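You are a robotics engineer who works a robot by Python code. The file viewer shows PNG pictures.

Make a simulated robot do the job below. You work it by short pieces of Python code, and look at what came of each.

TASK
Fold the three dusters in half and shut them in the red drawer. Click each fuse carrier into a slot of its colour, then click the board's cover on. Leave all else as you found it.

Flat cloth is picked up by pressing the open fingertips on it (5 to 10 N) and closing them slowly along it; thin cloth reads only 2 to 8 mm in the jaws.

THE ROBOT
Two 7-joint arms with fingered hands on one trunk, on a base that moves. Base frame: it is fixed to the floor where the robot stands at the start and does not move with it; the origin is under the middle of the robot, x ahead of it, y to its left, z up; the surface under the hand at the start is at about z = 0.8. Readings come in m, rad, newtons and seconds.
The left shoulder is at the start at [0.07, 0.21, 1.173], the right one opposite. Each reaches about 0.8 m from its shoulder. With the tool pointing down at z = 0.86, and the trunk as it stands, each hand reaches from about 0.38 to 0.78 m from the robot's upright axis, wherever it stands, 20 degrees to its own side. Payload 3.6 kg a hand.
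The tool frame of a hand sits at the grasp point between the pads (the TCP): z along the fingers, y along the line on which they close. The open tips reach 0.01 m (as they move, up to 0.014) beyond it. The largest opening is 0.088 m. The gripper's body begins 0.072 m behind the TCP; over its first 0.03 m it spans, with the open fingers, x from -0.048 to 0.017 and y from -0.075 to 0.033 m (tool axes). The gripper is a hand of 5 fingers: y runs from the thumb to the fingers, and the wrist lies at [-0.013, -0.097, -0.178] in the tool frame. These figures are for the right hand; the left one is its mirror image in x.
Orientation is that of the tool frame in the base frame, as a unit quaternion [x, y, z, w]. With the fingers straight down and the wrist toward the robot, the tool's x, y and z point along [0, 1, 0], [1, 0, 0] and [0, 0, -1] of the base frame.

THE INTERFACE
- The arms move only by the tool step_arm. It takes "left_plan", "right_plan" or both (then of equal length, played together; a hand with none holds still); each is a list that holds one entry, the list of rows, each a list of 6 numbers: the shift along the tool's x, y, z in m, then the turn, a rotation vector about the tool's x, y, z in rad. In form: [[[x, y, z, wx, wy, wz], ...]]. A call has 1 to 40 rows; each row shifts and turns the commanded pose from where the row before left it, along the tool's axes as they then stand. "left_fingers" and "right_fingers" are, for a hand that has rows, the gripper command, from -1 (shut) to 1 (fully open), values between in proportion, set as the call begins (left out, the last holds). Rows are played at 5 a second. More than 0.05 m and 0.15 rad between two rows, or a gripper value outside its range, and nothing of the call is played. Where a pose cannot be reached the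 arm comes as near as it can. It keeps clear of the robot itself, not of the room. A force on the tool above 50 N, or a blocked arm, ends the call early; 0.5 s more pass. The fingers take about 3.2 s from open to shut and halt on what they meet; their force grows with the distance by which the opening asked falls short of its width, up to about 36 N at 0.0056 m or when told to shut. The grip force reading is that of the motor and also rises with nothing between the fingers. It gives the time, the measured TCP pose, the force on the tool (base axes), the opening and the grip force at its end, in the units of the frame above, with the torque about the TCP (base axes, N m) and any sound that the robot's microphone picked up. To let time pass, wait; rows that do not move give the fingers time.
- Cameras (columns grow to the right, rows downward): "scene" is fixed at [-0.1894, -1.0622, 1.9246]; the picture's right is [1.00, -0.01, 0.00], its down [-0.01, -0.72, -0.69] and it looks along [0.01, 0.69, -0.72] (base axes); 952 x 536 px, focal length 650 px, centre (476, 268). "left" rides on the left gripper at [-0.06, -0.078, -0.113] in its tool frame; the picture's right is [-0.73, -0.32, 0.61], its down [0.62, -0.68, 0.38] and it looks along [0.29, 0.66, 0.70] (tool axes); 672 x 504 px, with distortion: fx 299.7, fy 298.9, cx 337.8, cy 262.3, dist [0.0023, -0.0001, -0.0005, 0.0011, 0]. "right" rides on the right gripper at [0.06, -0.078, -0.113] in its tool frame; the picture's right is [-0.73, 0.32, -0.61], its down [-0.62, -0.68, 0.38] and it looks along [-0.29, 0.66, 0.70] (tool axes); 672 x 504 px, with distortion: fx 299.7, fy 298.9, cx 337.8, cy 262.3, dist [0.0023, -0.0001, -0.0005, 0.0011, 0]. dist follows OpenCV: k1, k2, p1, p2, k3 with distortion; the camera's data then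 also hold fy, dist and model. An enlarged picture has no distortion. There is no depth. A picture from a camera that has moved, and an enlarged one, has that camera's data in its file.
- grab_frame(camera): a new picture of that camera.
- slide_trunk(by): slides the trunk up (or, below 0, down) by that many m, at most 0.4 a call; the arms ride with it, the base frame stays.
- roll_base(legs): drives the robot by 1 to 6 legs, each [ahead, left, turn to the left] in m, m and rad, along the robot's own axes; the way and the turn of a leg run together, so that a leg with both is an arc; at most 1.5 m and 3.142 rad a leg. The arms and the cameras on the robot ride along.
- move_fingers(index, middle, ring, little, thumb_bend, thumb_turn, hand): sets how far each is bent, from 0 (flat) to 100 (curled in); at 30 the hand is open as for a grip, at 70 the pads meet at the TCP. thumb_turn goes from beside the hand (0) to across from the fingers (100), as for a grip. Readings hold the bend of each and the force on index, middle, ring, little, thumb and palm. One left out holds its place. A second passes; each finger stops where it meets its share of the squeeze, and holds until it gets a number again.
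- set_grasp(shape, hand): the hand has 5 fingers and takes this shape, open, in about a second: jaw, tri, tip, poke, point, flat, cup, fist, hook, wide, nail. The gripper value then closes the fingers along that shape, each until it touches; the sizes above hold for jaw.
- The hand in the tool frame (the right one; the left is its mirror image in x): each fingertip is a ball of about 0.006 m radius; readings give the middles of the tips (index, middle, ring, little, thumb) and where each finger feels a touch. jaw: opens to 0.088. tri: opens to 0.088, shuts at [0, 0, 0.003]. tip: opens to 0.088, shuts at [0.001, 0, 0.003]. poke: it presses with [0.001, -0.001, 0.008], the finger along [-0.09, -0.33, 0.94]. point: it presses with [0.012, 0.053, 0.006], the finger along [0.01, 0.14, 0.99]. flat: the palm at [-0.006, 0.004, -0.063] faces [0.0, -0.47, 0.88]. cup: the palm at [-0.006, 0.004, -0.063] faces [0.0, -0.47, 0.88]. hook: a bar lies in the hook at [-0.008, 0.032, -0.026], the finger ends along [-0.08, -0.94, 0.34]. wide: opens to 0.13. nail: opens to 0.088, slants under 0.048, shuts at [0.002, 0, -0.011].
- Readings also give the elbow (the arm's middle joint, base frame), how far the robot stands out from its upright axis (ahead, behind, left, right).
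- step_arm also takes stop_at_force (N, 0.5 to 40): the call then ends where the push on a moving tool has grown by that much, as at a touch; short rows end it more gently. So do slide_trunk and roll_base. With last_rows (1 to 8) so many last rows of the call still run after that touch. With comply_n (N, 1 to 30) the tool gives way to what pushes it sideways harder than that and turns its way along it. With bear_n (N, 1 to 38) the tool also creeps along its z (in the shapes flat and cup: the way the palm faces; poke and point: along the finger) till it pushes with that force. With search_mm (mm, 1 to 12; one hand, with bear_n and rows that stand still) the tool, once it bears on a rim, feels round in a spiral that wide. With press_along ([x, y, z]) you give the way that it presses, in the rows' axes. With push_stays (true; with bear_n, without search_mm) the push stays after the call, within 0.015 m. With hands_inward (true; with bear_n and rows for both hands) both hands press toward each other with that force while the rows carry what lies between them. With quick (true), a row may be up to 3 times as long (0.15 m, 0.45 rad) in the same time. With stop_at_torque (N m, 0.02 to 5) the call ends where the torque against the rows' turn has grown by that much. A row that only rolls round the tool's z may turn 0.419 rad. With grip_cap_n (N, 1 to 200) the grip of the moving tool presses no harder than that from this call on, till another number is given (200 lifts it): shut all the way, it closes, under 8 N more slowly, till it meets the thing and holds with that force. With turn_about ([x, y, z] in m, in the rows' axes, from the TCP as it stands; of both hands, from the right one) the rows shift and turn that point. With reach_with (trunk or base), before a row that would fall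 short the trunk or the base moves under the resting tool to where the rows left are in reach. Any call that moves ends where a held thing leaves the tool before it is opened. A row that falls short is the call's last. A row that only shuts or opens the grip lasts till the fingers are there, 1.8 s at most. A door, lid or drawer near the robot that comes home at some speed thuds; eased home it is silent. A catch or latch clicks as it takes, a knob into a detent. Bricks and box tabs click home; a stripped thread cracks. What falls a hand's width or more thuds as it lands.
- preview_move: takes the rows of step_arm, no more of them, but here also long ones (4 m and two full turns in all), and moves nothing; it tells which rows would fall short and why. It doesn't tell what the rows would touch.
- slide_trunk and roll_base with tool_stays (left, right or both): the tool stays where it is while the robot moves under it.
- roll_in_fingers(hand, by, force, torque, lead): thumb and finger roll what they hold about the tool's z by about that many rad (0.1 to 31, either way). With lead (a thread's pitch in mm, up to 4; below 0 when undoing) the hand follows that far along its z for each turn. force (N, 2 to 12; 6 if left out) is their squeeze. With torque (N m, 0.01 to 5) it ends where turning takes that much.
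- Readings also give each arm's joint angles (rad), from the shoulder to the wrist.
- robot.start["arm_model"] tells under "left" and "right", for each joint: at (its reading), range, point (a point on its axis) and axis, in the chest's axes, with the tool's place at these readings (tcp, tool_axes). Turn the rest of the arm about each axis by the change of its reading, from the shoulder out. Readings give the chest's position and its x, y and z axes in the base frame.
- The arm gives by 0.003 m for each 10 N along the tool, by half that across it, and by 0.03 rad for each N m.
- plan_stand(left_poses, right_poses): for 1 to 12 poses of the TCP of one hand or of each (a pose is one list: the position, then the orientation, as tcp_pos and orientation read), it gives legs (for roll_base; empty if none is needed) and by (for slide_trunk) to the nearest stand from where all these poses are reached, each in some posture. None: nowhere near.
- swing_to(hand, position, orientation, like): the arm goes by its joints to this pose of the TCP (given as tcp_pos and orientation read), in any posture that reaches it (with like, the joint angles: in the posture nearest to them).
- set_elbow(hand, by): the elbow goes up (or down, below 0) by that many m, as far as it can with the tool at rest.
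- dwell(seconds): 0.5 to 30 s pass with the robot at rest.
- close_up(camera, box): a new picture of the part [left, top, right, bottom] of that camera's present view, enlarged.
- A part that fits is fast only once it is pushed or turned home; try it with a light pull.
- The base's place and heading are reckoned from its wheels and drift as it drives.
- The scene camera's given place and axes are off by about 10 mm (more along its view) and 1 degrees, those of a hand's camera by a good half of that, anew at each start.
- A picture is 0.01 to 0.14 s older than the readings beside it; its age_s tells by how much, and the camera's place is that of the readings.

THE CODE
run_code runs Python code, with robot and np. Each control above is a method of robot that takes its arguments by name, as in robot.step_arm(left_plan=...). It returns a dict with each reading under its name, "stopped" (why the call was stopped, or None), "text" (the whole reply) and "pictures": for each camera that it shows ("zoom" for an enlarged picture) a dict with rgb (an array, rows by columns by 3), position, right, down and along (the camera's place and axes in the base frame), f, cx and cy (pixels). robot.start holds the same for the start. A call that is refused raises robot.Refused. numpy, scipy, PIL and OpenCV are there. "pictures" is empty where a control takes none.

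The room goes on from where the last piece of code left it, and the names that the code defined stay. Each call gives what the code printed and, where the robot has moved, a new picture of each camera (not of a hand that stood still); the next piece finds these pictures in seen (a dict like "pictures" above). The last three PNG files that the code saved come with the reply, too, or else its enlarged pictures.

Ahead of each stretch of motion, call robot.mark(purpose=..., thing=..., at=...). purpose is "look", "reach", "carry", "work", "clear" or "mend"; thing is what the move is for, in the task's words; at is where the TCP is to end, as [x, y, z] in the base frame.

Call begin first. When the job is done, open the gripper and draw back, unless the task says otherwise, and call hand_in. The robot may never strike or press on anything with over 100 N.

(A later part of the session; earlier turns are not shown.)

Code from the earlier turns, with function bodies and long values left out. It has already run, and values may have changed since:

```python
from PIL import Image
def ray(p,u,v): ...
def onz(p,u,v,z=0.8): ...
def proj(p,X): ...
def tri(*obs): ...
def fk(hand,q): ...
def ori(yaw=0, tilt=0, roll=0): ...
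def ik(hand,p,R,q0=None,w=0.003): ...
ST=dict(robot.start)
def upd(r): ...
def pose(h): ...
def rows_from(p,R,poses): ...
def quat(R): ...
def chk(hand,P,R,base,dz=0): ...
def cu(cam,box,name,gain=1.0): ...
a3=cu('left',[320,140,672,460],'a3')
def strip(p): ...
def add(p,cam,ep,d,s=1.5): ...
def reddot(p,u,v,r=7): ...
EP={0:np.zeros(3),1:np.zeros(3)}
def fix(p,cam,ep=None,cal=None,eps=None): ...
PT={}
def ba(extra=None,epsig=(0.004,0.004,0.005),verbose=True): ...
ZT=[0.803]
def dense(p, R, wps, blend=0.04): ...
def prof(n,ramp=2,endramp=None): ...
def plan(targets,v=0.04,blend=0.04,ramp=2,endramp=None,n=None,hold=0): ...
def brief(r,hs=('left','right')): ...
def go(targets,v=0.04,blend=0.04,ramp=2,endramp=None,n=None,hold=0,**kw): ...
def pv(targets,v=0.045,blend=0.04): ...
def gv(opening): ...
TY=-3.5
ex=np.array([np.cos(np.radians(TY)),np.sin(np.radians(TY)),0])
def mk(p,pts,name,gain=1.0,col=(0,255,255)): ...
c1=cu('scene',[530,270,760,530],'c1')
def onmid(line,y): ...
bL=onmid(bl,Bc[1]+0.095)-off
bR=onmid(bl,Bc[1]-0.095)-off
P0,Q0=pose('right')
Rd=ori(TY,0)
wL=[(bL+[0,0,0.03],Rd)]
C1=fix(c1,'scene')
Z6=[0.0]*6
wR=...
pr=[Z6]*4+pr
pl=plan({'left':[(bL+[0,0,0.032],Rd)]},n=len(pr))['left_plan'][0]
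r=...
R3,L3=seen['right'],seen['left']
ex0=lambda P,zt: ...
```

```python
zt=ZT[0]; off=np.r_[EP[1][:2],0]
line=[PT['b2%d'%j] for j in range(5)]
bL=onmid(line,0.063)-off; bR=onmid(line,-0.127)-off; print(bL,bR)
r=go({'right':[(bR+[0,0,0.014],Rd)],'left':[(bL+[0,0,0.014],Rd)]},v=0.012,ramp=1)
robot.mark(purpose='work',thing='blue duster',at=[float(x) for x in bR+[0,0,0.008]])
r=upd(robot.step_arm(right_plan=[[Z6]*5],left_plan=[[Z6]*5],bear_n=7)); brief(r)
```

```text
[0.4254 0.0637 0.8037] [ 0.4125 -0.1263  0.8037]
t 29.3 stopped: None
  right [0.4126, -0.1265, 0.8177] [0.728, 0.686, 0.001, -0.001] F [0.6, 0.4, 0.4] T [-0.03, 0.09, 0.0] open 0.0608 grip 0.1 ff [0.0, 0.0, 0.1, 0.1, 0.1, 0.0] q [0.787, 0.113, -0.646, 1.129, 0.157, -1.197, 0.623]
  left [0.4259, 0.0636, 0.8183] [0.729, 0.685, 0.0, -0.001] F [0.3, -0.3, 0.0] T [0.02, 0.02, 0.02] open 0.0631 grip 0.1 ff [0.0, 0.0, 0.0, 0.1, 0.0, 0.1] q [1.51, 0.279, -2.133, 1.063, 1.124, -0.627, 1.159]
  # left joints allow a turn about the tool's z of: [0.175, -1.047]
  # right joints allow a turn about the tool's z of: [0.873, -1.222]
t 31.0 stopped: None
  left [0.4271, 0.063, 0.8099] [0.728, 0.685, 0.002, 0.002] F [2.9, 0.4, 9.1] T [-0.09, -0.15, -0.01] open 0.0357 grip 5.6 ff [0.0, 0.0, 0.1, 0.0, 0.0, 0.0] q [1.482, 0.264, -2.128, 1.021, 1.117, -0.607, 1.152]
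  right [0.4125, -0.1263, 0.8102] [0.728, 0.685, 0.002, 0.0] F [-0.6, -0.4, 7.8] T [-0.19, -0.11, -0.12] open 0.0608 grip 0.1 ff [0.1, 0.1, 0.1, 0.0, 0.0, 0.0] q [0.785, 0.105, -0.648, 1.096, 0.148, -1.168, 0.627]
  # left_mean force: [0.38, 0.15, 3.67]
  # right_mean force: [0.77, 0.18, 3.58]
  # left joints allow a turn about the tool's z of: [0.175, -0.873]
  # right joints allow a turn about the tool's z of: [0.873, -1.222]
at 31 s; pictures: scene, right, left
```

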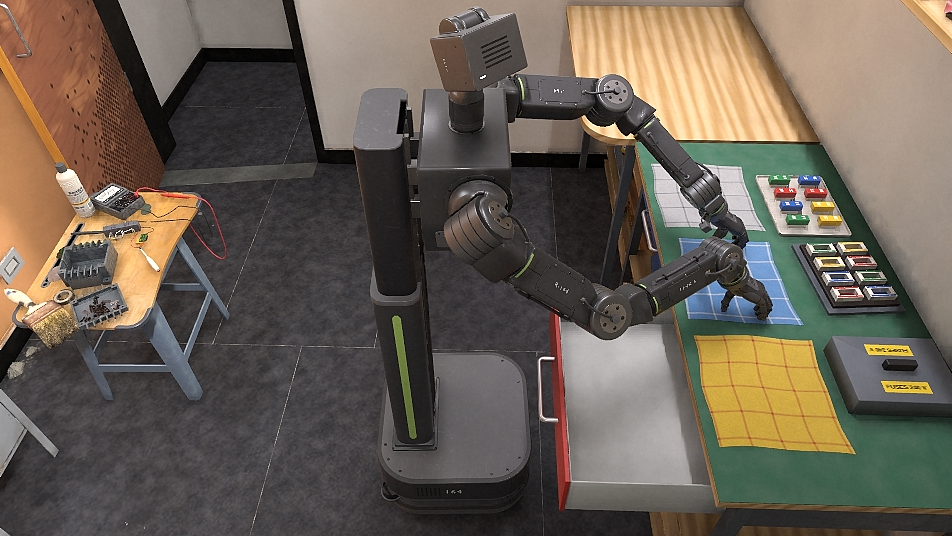

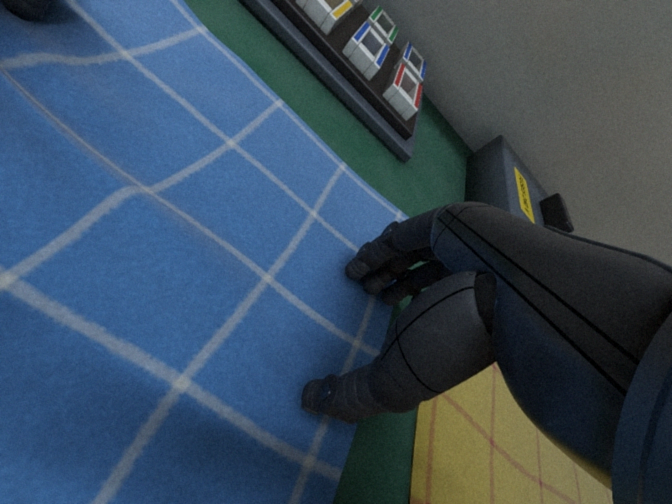

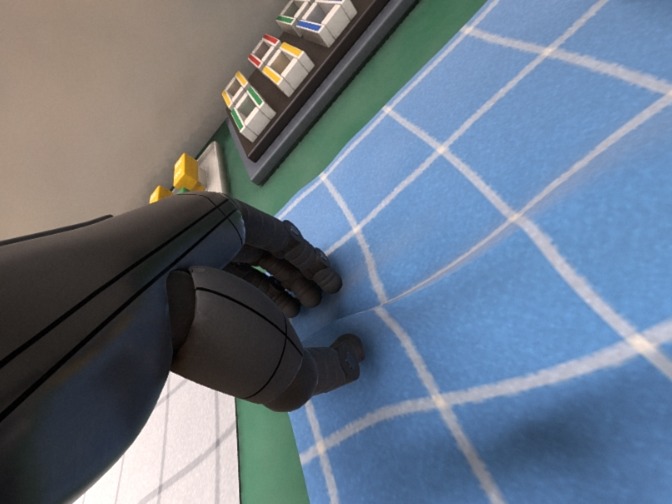

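```python
print(ST['left_fingertips'],ST['left_bend'],ST['right_fingertips'])
r=upd(robot.step_arm(right_plan=[[Z6]*14],left_plan=[[Z6]*14],bear_n=7,left_fingers=-1,right_fingers=-1)); brief(r)
print(ST['left_fingertips'],ST['right_fingertips'])
```

```text
[[-0.0052, 0.0254, 0.0037], [0.0091, 0.0264, 0.0015], [0.0225, 0.0281, 0.0], [0.0357, 0.0289, -0.01], [-0.0007, -0.0134, -0.0001]] [53.0, 53.0, 50.0, 51.0, 60.0, 100.0] [[0.0046, 0.0359, 0.0027], [-0.0089, 0.0364, 0.0034], [-0.0235, 0.0365, 0.0002], [-0.0362, 0.0383, -0.0107], [0.0006, -0.0368, 0.0034]]
t 34.2 stopped: stopped in row 3 (right hand): the held thing left the tool; the commanded pose is now the measured one
  left [0.4265, 0.062, 0.8129] [0.73, 0.684, 0.001, 0.003] F [-2.8, -1.7, 1.9] T [0.01, -0.07, 0.0] open 0.0 grip 36.7 ff [0.1, 0.0, 0.0, 0.1, 0.1, 0.0] q [1.489, 0.271, -2.124, 1.038, 1.114, -0.614, 1.155]
  right [0.4127, -0.1266, 0.8104] [0.728, 0.686, 0.002, 0.0] F [1.3, 0.0, 5.9] T [-0.12, -0.04, -0.02] open 0.0065 grip 0.1 ff [0.0, 0.0, 0.0, 0.1, 0.0, 0.0] q [0.784, 0.106, -0.646, 1.103, 0.15, -1.169, 0.623]
  # left_mean force: [0.08, -0.58, 9.86]
  # right_mean force: [2.61, 1.06, 3.42]
  # left joints allow a turn about the tool's z of: [0.175, -1.047]
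  # right joints allow a turn about the tool's z of: [0.873, -1.222]
  # stopped in row 3 (right hand): the held thing left the tool; the commanded pose is now the measured one
[[-0.0056, 0.0139, 0.0057], [0.0094, -0.005, -0.0018], [0.023, 0.0009, 0.0012], [0.0354, 0.0018, -0.0106], [-0.0038, 0.0097, -0.0053]] [[0.0052, 0.0081, 0.0023], [-0.0088, 0.0156, 0.0037], [-0.0219, 0.0153, 0.0], [-0.0357, 0.0164, -0.0098], [-0.0019, -0.0053, 0.0021]]
at 34 s; pictures: scene, right, left
```

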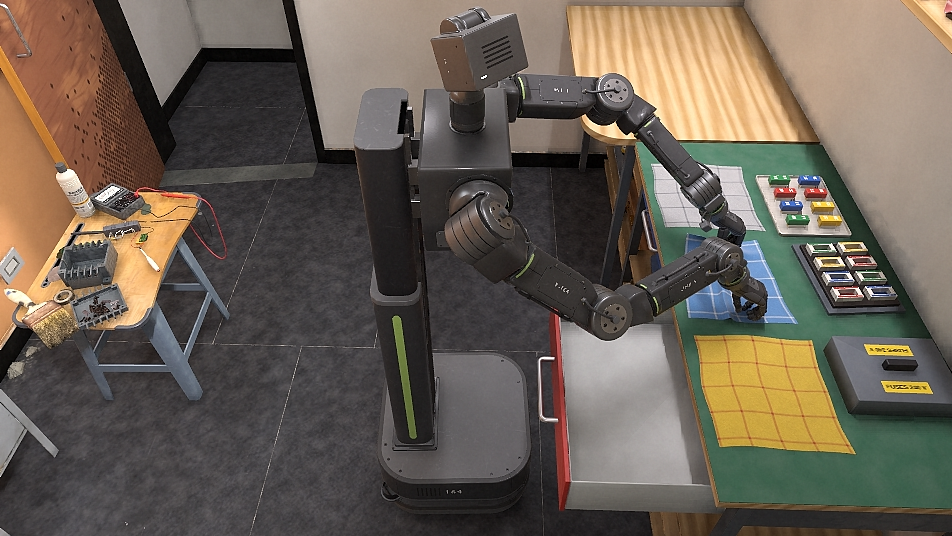

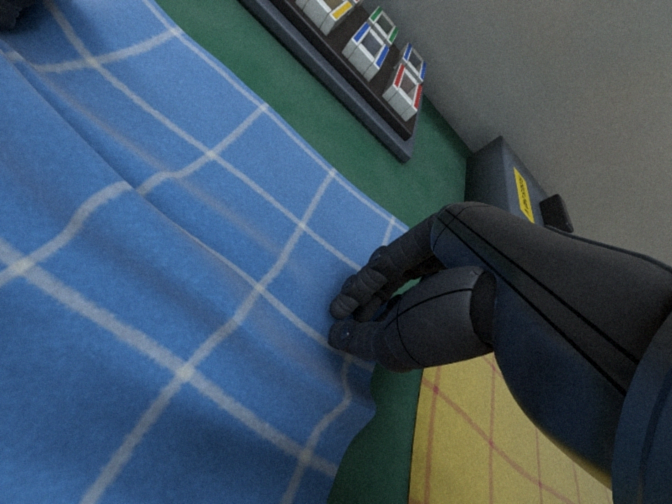

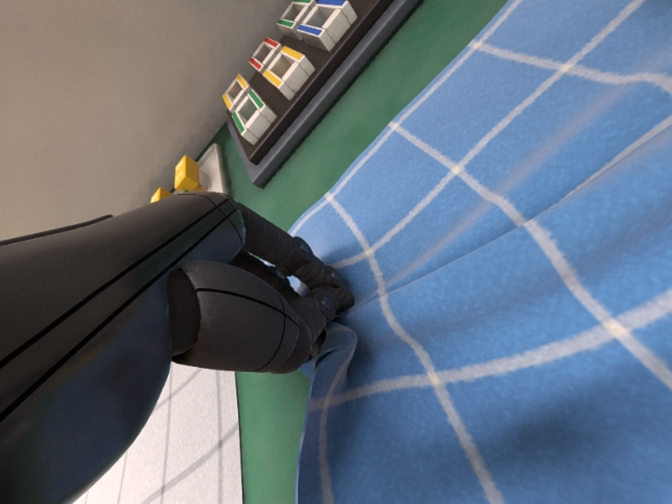

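```python
d1=cu('right',[240,220,460,440],'d1',2.0)
d2=cu('left',[220,210,440,430],'d2',1.6)
d3=cu('scene',[670,210,820,335],'d3',1.2)
print(r['text'])
```

```text
t: 34.2
left_tcp_pos: [0.4265, 0.062, 0.8129]
left_orientation: [0.73, 0.684, 0.001, 0.003]
left_contact_force: [-2.8, -1.7, 1.9]
left_mean force: [0.08, -0.58, 9.86]
left_torque: [0.01, -0.07, 0.0]
left_opening: 0.0
left_grip_force: 36.7
left_shape: jaw
left_bend: [61.0, 75.0, 71.0, 71.0, 78.0, 100.0]
left_finger forces: [0.1, 0.0, 0.0, 0.1, 0.1, 0.0]
left_fingertips: [[-0.0056, 0.0139, 0.0057], [0.0094, -0.005, -0.0018], [0.023, 0.0009, 0.0012], [0.0354, 0.0018, -0.0106], [-0.0038, 0.0097, -0.0053]]
left_joint angles: [1.489, 0.271, -2.124, 1.038, 1.114, -0.614, 1.155]
left_elbow: [0.118, 0.229, 1.133]
right_tcp_pos: [0.4127, -0.1266, 0.8104]
right_orientation: [0.728, 0.686, 0.002, 0.0]
right_contact_force: [1.3, 0.0, 5.9]
right_mean force: [2.61, 1.06, 3.42]
right_torque: [-0.12, -0.04, -0.02]
right_opening: 0.0065
right_grip_force: 0.1
right_shape: jaw
right_bend: [68.0, 61.0, 62.0, 62.0, 72.0, 100.0]
right_finger forces: [0.0, 0.0, 0.0, 0.1, 0.0, 0.0]
right_fingertips: [[0.0052, 0.0081, 0.0023], [-0.0088, 0.0156, 0.0037], [-0.0219, 0.0153, 0.0], [-0.0357, 0.0164, -0.0098], [-0.0019, -0.0053, 0.0021]]
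right_joint angles: [0.784, 0.106, -0.646, 1.103, 0.15, -1.169, 0.623]
right_elbow: [0.051, -0.265, 0.972]
left joints allow a turn about the tool's z of: [0.175, -1.047]
right joints allow a turn about the tool's z of: [0.873, -1.222]
trunk travel left (down, up): [-0.709, 0.231]
robot x, y, heading: [-0.2531, -0.0417, 0.003]
stands out: [0.72, 0.27, 0.35, 0.3]
chest position: [-0.2491, -0.0398, 1.1734]
chest axes: [[1.0, 0.0001, -0.0024], [-0.0001, 1.0, 0.0], [0.0024, 0.0, 1.0]]
stopped in row 3 (right hand): the held thing left the tool; the commanded pose is now the measured one
at 36 s; pictures: d1.png, d2.png, d3.png
```

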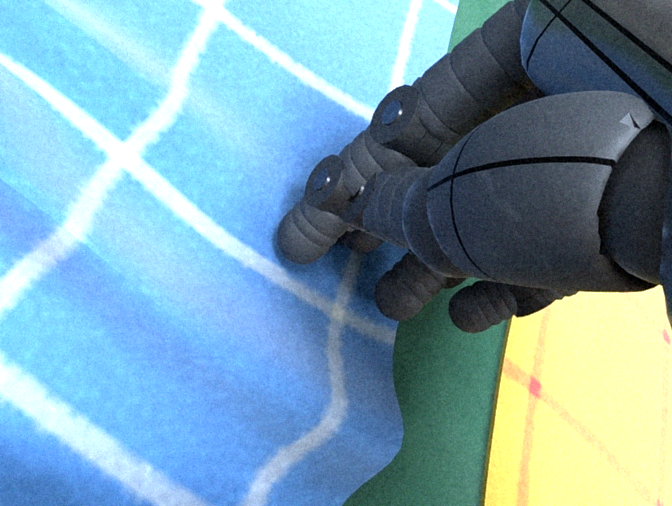

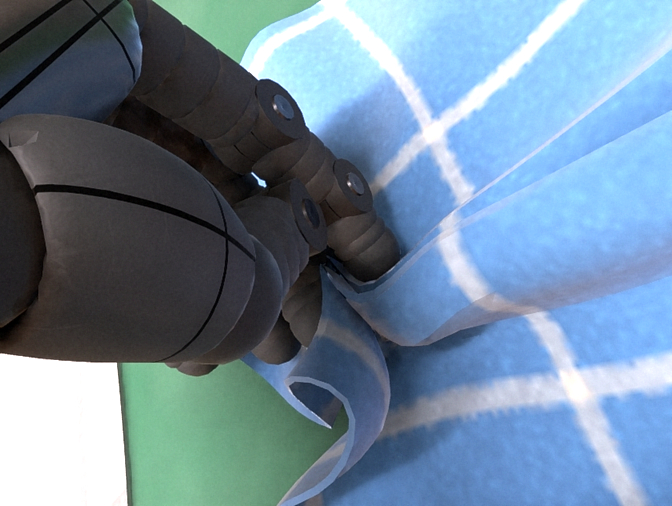

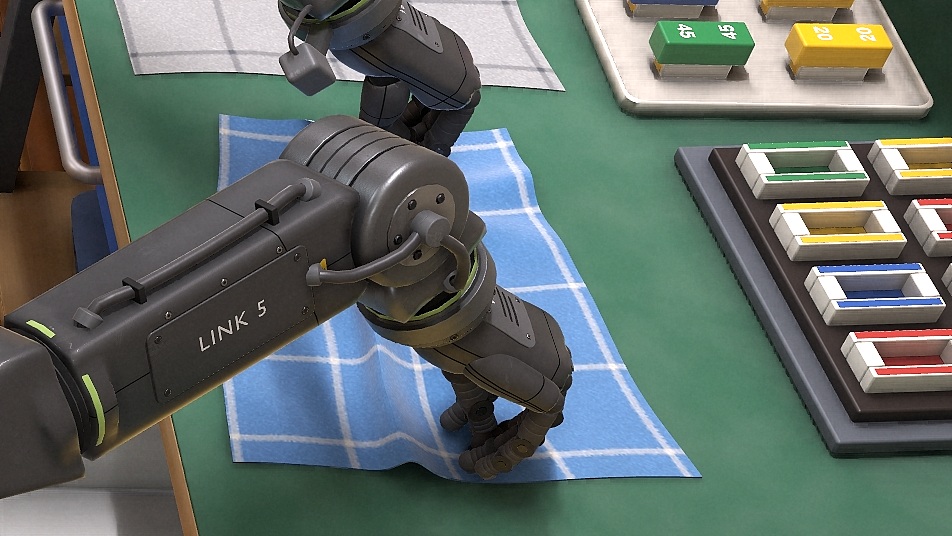

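```python
r=upd(robot.dwell(seconds=0.5)); print(r['text'])
d2=cu('left',[270,260,380,370],'d2',2.2)
```

```text
t: 36.2
left_tcp_pos: [0.427, 0.0623, 0.8128]
left_orientation: [0.73, 0.684, 0.001, 0.002]
left_contact_force: [0.0, -0.8, -0.1]
left_mean force: [0.15, -0.82, -0.08]
left_torque: [0.05, -0.03, 0.04]
left_opening: 0.0
left_grip_force: 36.0
left_shape: jaw
left_bend: [73.0, 76.0, 72.0, 72.0, 86.0, 100.0]
left_finger forces: [0.1, 0.1, 0.0, 0.0, 0.0, 0.1]
left_fingertips: [[-0.0053, 0.0002, 0.0008], [0.0077, -0.0081, -0.0039], [0.023, -0.0016, 0.0016], [0.0346, 0.0008, -0.0097], [0.0001, 0.0159, -0.0074]]
left_joint angles: [1.489, 0.271, -2.122, 1.038, 1.114, -0.616, 1.155]
left_elbow: [0.118, 0.229, 1.134]
right_tcp_pos: [0.4129, -0.127, 0.8094]
right_orientation: [0.728, 0.685, 0.002, -0.001]
right_contact_force: [0.4, -0.6, 4.6]
right_mean force: [0.5, -0.61, 4.71]
right_torque: [-0.16, 0.04, -0.06]
right_opening: 0.0
right_grip_force: 35.9
right_shape: jaw
right_bend: [72.0, 67.0, 71.0, 71.0, 70.0, 100.0]
right_finger forces: [0.0, 0.0, 0.0, 0.1, 0.1, 0.1]
right_fingertips: [[0.0054, -0.0027, 0.0011], [-0.0094, 0.01, 0.0017], [-0.0227, 0.0005, 0.001], [-0.0363, 0.0021, -0.0099], [-0.0008, 0.0119, -0.002]]
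right_joint angles: [0.782, 0.106, -0.646, 1.103, 0.148, -1.169, 0.625]
right_elbow: [0.051, -0.265, 0.972]
trunk travel left (down, up): [-0.709, 0.231]
robot x, y, heading: [-0.253, -0.0417, 0.003]
stands out: [0.72, 0.27, 0.35, 0.3]
chest position: [-0.2483, -0.0399, 1.1734]
chest axes: [[1.0, 0.0002, -0.003], [-0.0002, 1.0, 0.0001], [0.003, -0.0001, 1.0]]
at 36 s; pictures: scene, right, d2.png
```

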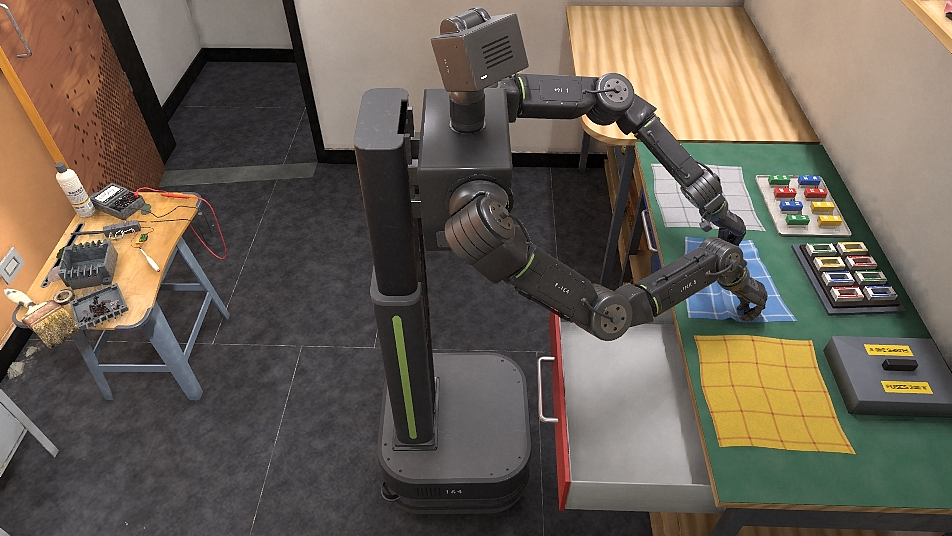

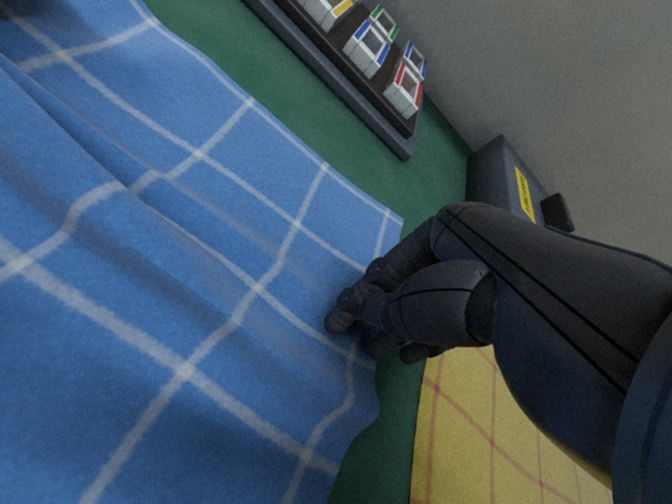

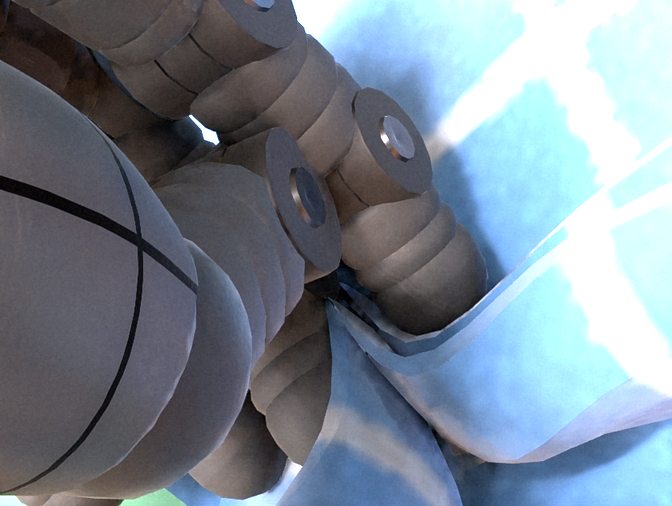

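```python
PL,QL=pose('left'); PR,QR=pose('right')
robot.mark(purpose='mend',thing='blue duster',at=[float(x) for x in PR+[0,0,0.025]])
r=go({'right':[(PR+[-0.004,0.004,0.028],Rd)],'left':[(PL+[0,0,0.025],Rd)]},v=0.008,ramp=0,endramp=1,hold=9,right_fingers=1)
print(ST['left_fingertips'],ST['right_fingertips'])
d3=cu('scene',[670,210,820,335],'d3',1.2)
```

```text
t 39.7 stopped: None
  right [0.4089, -0.1227, 0.8356] [0.728, 0.686, 0.002, -0.002] F [0.7, 0.3, -0.2] T [-0.03, 0.09, -0.03] open 0.0825 grip 0.0 ff [0.0, 0.1, 0.0, 0.1, 0.0, 0.0] q [0.829, 0.162, -0.733, 1.189, 0.229, -1.246, 0.688]
  left [0.4265, 0.0634, 0.8377] [0.73, 0.684, 0.001, 0.002] F [0.3, 0.2, -0.8] T [-0.06, -0.04, -0.05] open 0.0 grip 35.9 ff [0.1, 0.1, 0.0, 0.0, 0.0, 0.0] q [1.543, 0.305, -2.108, 1.11, 1.126, -0.658, 1.152]
  # left_mean force: [0.55, -0.15, -1.0]
  # right_mean force: [0.64, 0.44, -0.14]
  # left joints allow a turn about the tool's z of: [0.349, -1.047]
  # right joints allow a turn about the tool's z of: [0.349, -1.222]
[[-0.0053, 0.0002, 0.0008], [0.0077, -0.0081, -0.0039], [0.023, -0.0016, 0.0016], [0.0346, 0.0008, -0.0097], [0.0001, 0.0159, -0.0074]] [[0.0053, 0.0501, 0.0025], [-0.0095, 0.0501, 0.0033], [-0.023, 0.0497, -0.0004], [-0.0358, 0.0474, -0.0163], [0.0004, -0.05, 0.0009]]
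at 40 s; pictures: scene, right, left, d3.png
```

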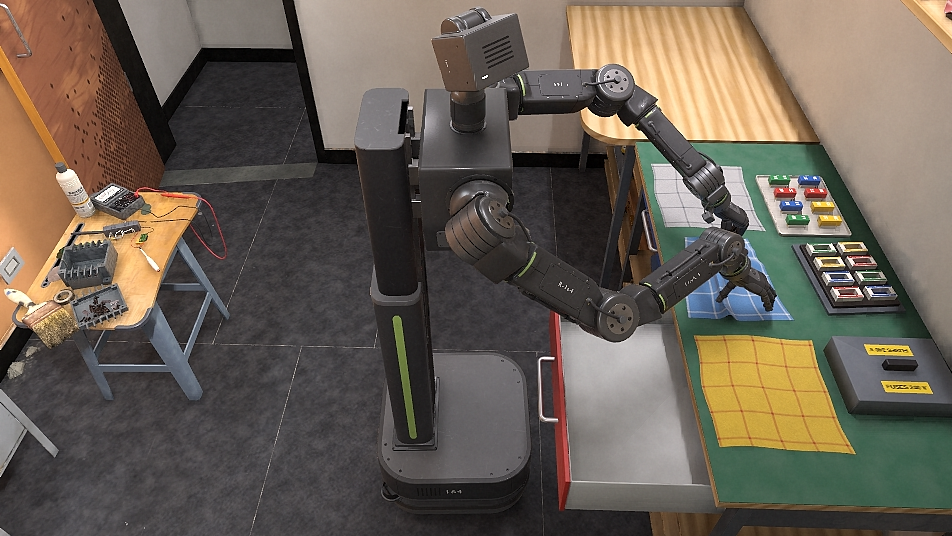

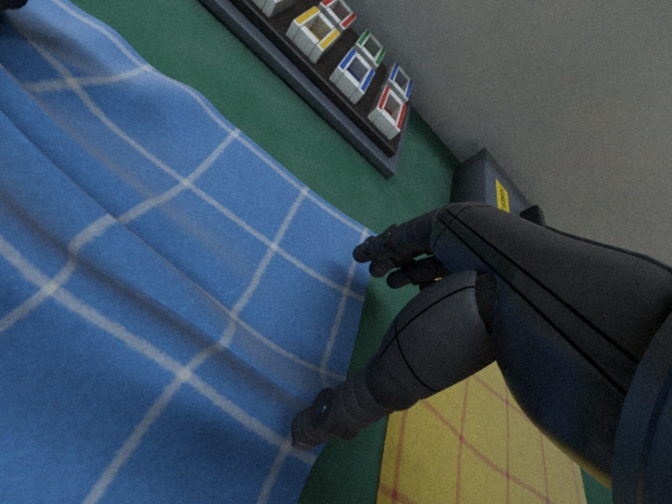

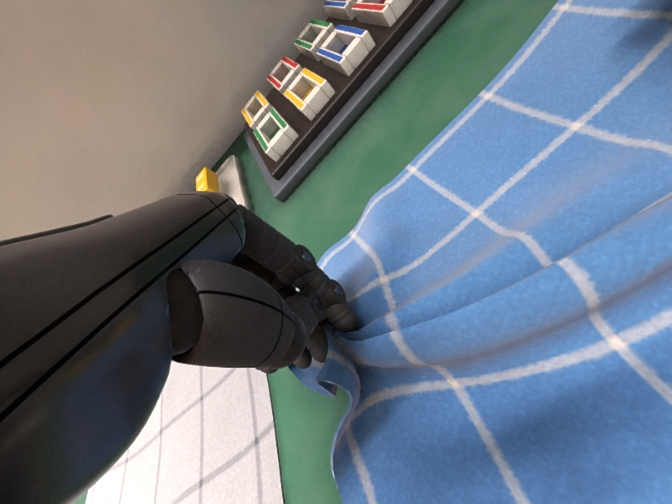

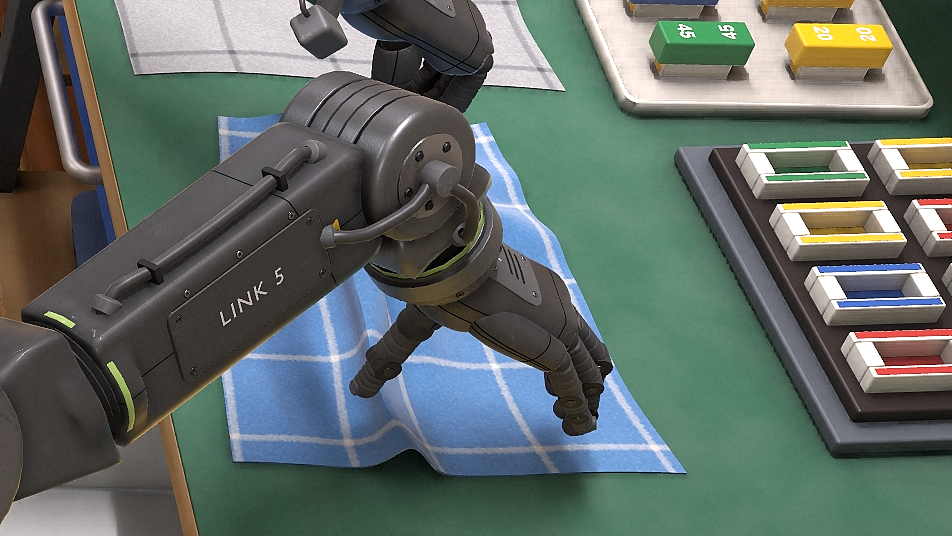

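```python
p=fix(seen['right'],'right',1); D3=fix(d3,'scene')
for n,q in dict(b13=(184,374),b14=(287,443),b23=(234,317),b24=(322,371),b33=(276,245),b34=(343,288),Bfr=(371,231)).items(): print(n,onz(p,*q,zt))
print(tri((p,234,317),(D3,395,359)),tri((p,322,371),(D3,418,436)),tri((p,184,374),(D3,335,361)),tri((p,287,443),(D3,349,442)))
print([onz(D3,*q,zt) for q in [(233,461),(686,472),(218,117),(487,123)]])
```

```text
b13 [ 0.3625 -0.0772  0.8037]
b14 [ 0.3556 -0.136   0.8037]
b23 [ 0.3958 -0.0833  0.8037]
b24 [ 0.3952 -0.1424  0.8037]
b33 [ 0.4497 -0.0831  0.8037]
b34 [ 0.4541 -0.1383  0.8037]
Bfr [ 0.5231 -0.1466  0.8037]
(array([ 0.3934, -0.0823,  0.8089]), [0.0002, 0.0002]) (array([ 0.3906, -0.1377,  0.8109]), [0.0014, 0.0014]) (array([ 0.3633, -0.0775,  0.8024]), [0.0005, 0.0005]) (array([ 0.3554, -0.1358,  0.8039]), [0.0002, 0.0002])
[array([ 0.2912, -0.1474,  0.8037]), array([ 0.5252, -0.159 ,  0.8037]), array([0.3454, 0.1138, 0.8037]), array([0.5019, 0.1058, 0.8037])]
at 40 s; pictures: none, as the robot has not moved
```

```python
T=np.array([0.404,-0.112,zt+0.011]); Rt=ori(TY,0.7)
robot.mark(purpose='mend',thing='blue duster',at=[float(x) for x in T])
r=go({'right':[(T,Rt)]},v=0.008,ramp=1,right_fingers=gv(0.076))
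r=upd(robot.step_arm(right_plan=[[Z6]*6],bear_n=9)); brief(r,['right']); print(r['right_fingertips'],r['right_bend'],r.get('right_touch'))
Image.fromarray(robot.grab_frame(camera='right')['pictures']['right']['rgb']).save('e0.png')
r=upd(robot.step_arm(right_plan=[[Z6]*10],bear_n=9,grip_cap_n=7.5,right_fingers=-1)); brief(r,['right']); print(r['right_fingertips'],r['right_bend'],r.get('right_touch'))
```

```text
t 41.0 stopped: None
  right [0.4045, -0.1122, 0.8148] [0.728, 0.685, 0.003, 0.007] F [0.5, 0.6, 0.7] T [-0.07, 0.1, -0.03] open 0.0768 grip 0.0 ff [0.0, 0.0, 0.1, 0.1, 0.1, 0.1] q [0.829, 0.168, -0.827, 1.164, 0.223, -1.192, 0.77]
  # right joints allow a turn about the tool's z of: [0.524, -1.396]
t 42.8 stopped: None
  right [0.4043, -0.1118, 0.8096] [0.729, 0.685, 0.004, 0.007] F [1.1, 0.4, 10.0] T [-0.15, 0.21, -0.12] open 0.0768 grip 0.1 ff [0.0, 0.0, 0.0, 0.1, 0.3, 0.0] q [0.826, 0.161, -0.827, 1.143, 0.216, -1.175, 0.771]
  # left_mean force: [0.29, 0.22, -0.79]
  # right_mean force: [0.91, 0.68, 6.95]
  # right joints allow a turn about the tool's z of: [0.698, -1.222]
[[0.0053, 0.0438, 0.0024], [-0.0092, 0.0441, 0.0031], [-0.023, 0.0443, 0.0007], [-0.036, 0.0448, -0.0134], [-0.0007, -0.045, 0.0037]] [36.0, 35.0, 35.0, 36.0, 34.0, 98.0] None
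t 47.6 stopped: None
  right [0.4026, -0.1116, 0.81] [0.728, 0.686, 0.002, 0.005] F [-4.7, 1.1, 9.3] T [-0.07, 0.4, -0.04] open 0.0266 grip 7.3 ff [0.0, 0.0, 0.1, 0.1, 0.0, 0.0] q [0.826, 0.161, -0.826, 1.143, 0.223, -1.178, 0.766]
  # left_mean force: [0.43, 0.02, -0.29]
  # right_mean force: [-2.39, 0.86, 9.47]
  # right joints allow a turn about the tool's z of: [0.698, -1.222]
[[0.0042, 0.0094, 0.0017], [-0.0098, 0.0184, 0.0025], [-0.023, 0.0125, 0.0009], [-0.0357, 0.0145, -0.0104], [-0.0006, -0.024, 0.0014]] [70.0, 59.0, 64.0, 64.0, 55.0, 100.0] None
at 48 s; pictures: scene, right, e0.png
```

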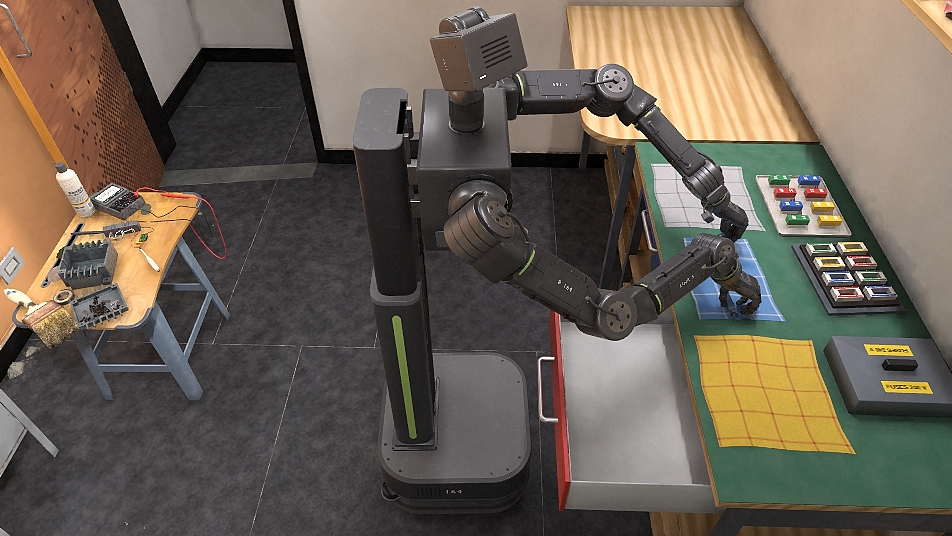

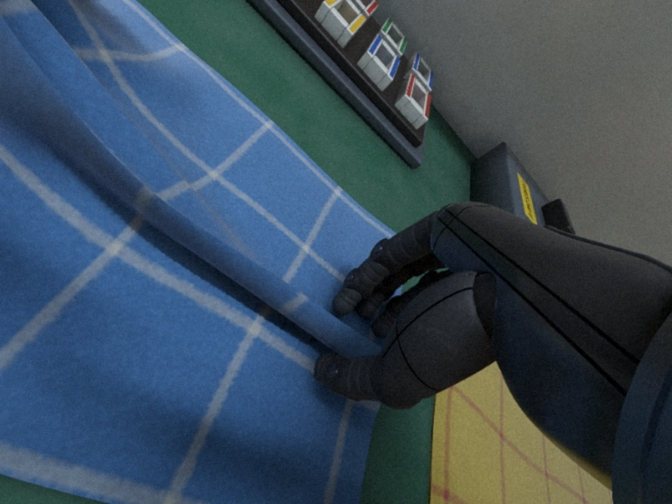

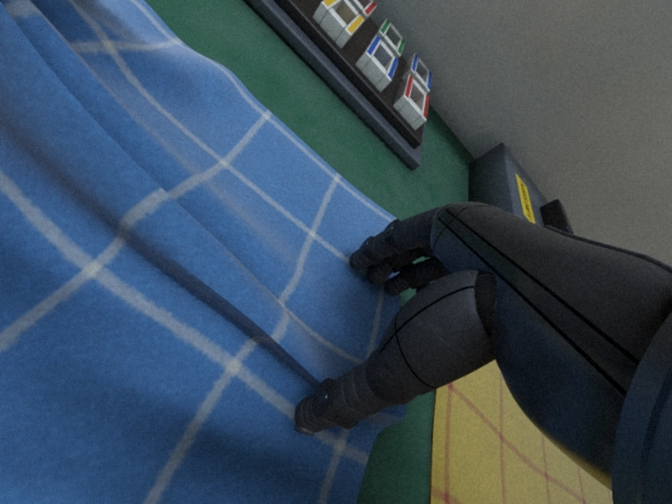

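```python
r=upd(robot.step_arm(right_plan=[[Z6]*6],bear_n=4,grip_cap_n=12,right_fingers=-1)); brief(r,['right']); print(r['right_fingertips'],r['right_bend'],r.get('right_touch'))
d1=cu('right',[240,220,460,440],'d1',1.8)
d3=cu('scene',[670,210,820,335],'d3',1.2)
```

```text
t 49.5 stopped: None
  right [0.4046, -0.1122, 0.8101] [0.728, 0.686, 0.005, 0.008] F [1.7, 0.7, 5.4] T [-0.08, 0.06, -0.01] open 0.0046 grip 11.7 ff [0.0, 0.0, 0.0, 0.0, 0.0, 0.0] q [0.824, 0.164, -0.826, 1.15, 0.216, -1.175, 0.77]
  # left_mean force: [0.13, 0.16, -0.41]
  # right_mean force: [0.43, 1.5, 4.64]
  # right joints allow a turn about the tool's z of: [0.698, -1.222]
[[0.0082, 0.0015, 0.0026], [-0.01, 0.0075, 0.0031], [-0.0231, 0.0, 0.001], [-0.0355, 0.0003, -0.0104], [0.0005, -0.0081, 0.0014]] [71.0, 69.0, 72.0, 72.0, 65.0, 100.0] None
at 50 s; pictures: scene, right, d1.png, d3.png
```

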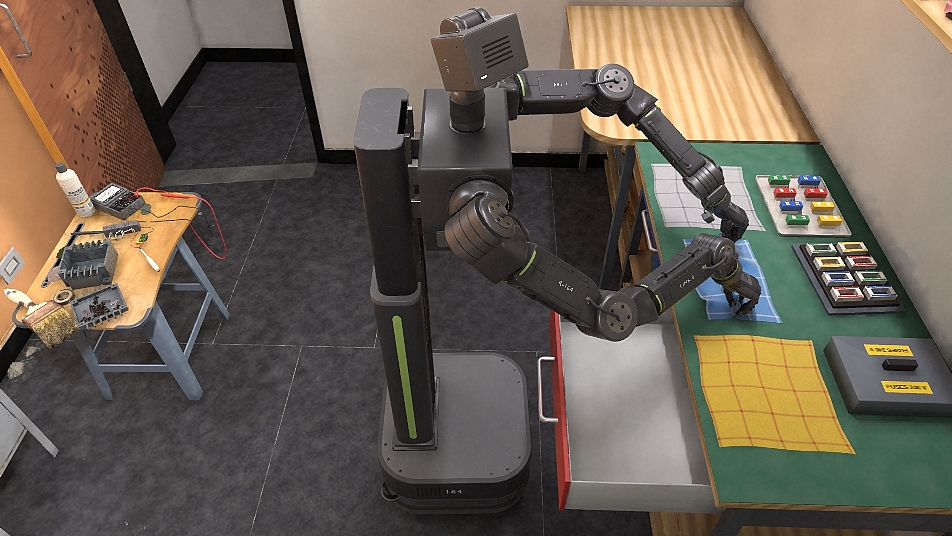

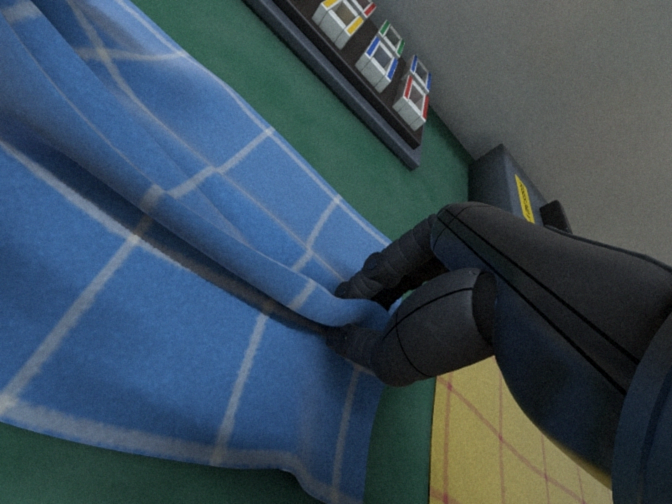

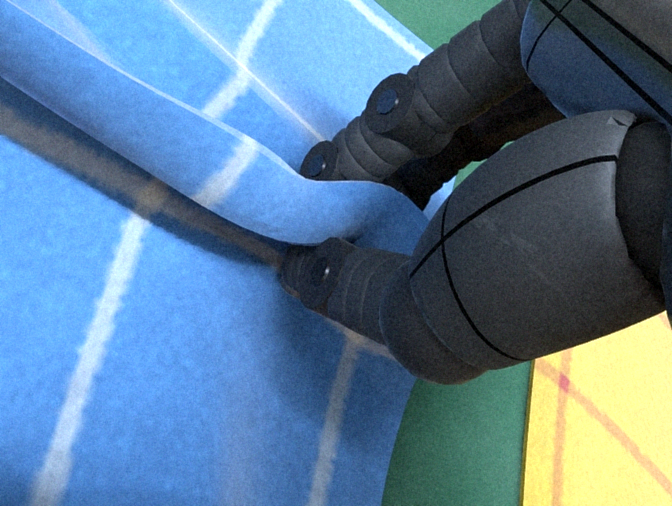

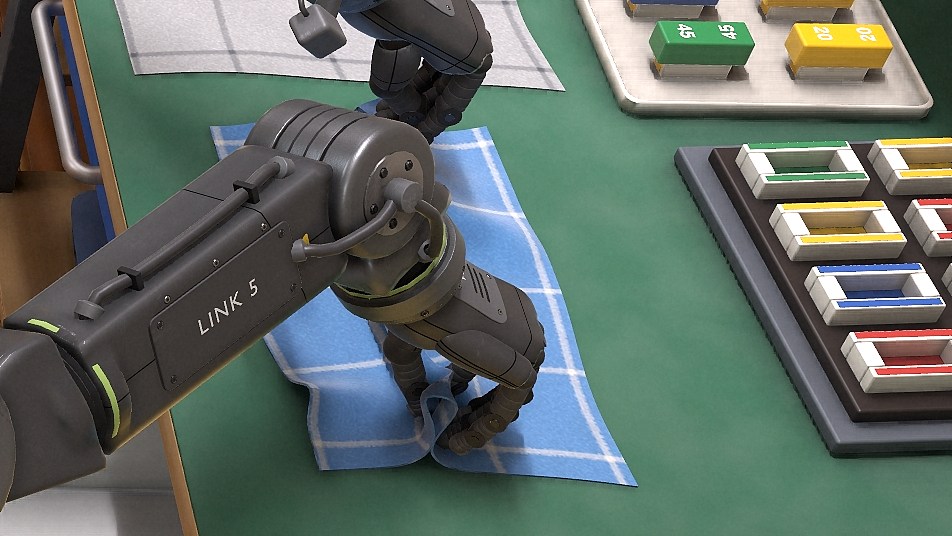

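```python
PL,QL=pose('left'); PR,QR=pose('right')
TL=np.array([0.40,0.068,0.935]); TR=np.array([0.389,-0.115,0.925])
robot.mark(purpose='work',thing='blue duster',at=[float(x) for x in TR])
r=go({'right':[(TR,Rd)],'left':[(TL,Rd)]},v=0.018,ramp=2)
d3=cu('scene',[660,170,820,335],'d3',1.2)
```

```text
t 51.9 stopped: None
  right [0.3889, -0.1147, 0.9225] [0.729, 0.685, -0.003, 0.001] F [0.3, 3.1, -0.5] T [-0.09, -0.01, -0.07] open 0.0008 grip 12.2 ff [0.0, 0.1, 0.0, 0.0, 0.0, 0.1] q [1.093, 0.342, -1.059, 1.415, 0.536, -1.419, 0.935]
  left [0.4006, 0.0673, 0.9342] [0.726, 0.688, -0.002, -0.001] F [-0.1, -1.4, -0.9] T [-0.08, -0.07, -0.04] open 0.0 grip 36.1 ff [0.0, 0.0, 0.0, 0.1, 0.0, 0.1] q [1.772, 0.431, -2.089, 1.405, 1.197, -0.819, 1.178]
  # left joints allow a turn about the tool's z of: [1.396, -1.222]
  # right joints allow a turn about the tool's z of: [1.222, -1.571]
at 52 s; pictures: scene, right, left, d3.png
```

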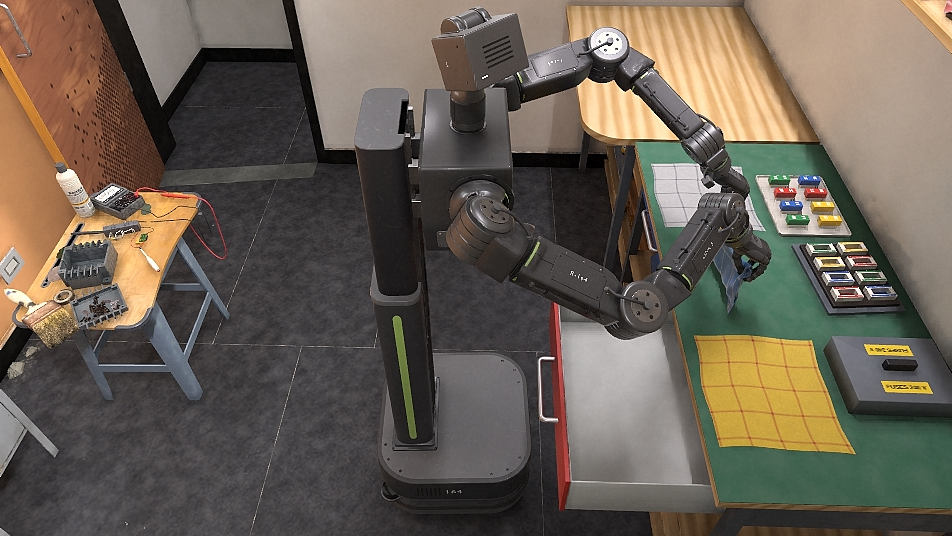

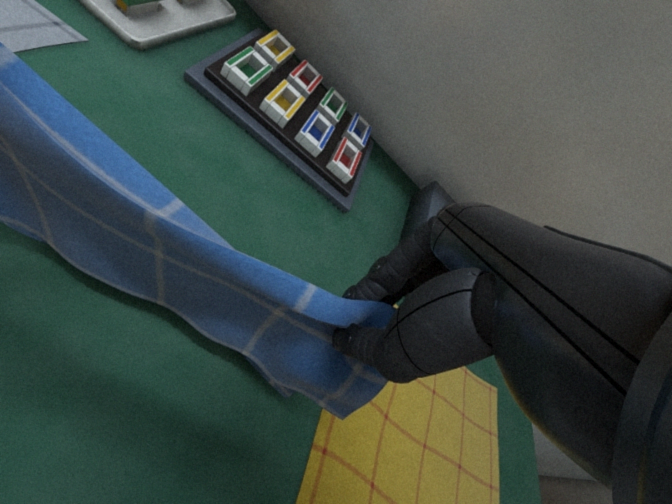

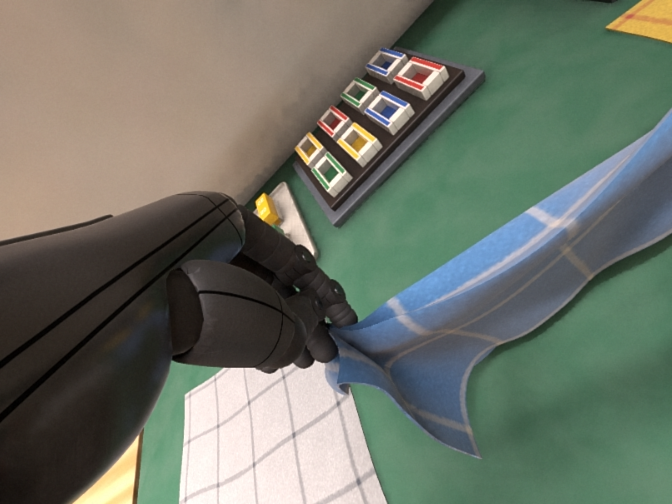

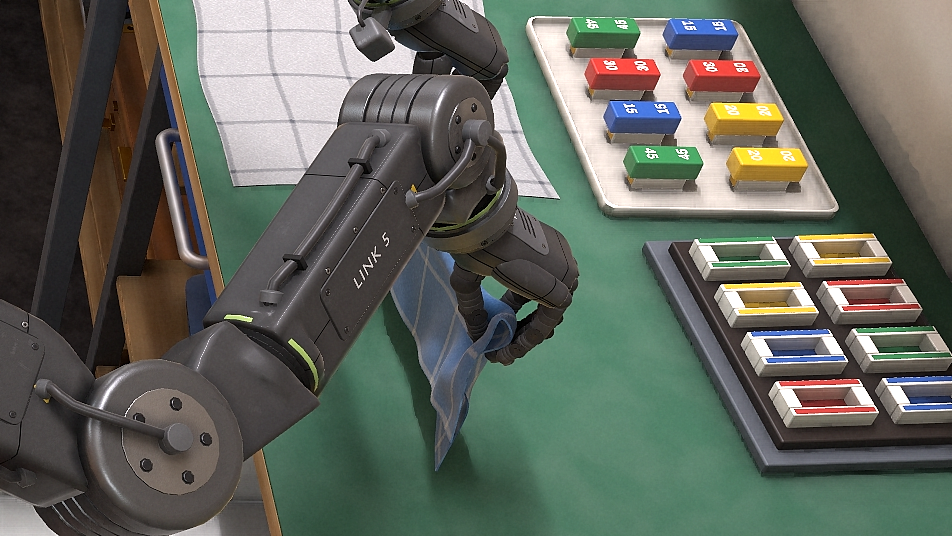

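```python
p=fix(seen['right'],'right',1); D3=fix(d3,'scene'); pl_=fix(seen['left'],'left',1)
print('near',tri((p,343,418),(D3,432,402)),'far',tri((p,288,395),(D3,436,470)))
print('hem mid',tri((p,161,304),(pl_,590,277)),tri((p,50,243),(pl_,497,342)))
d4=cu('scene',[705,235,785,320],'d4',1.5)
d1=cu('right',[150,220,450,450],'d1',2.0)
d2=cu('left',[280,240,580,470],'d2',1.3)
```

```text
near (array([ 0.3542, -0.1549,  0.8919]), [0.0033, 0.0033]) far (array([ 0.3743, -0.1543,  0.8203]), [0.001, 0.001])
hem mid (array([ 0.3832, -0.0436,  0.8338]), [0.0001, 0.0001]) (array([0.3823, 0.0193, 0.8358]), [0.0006, 0.0006])
at 53 s; pictures: d4.png, d1.png, d2.png
```

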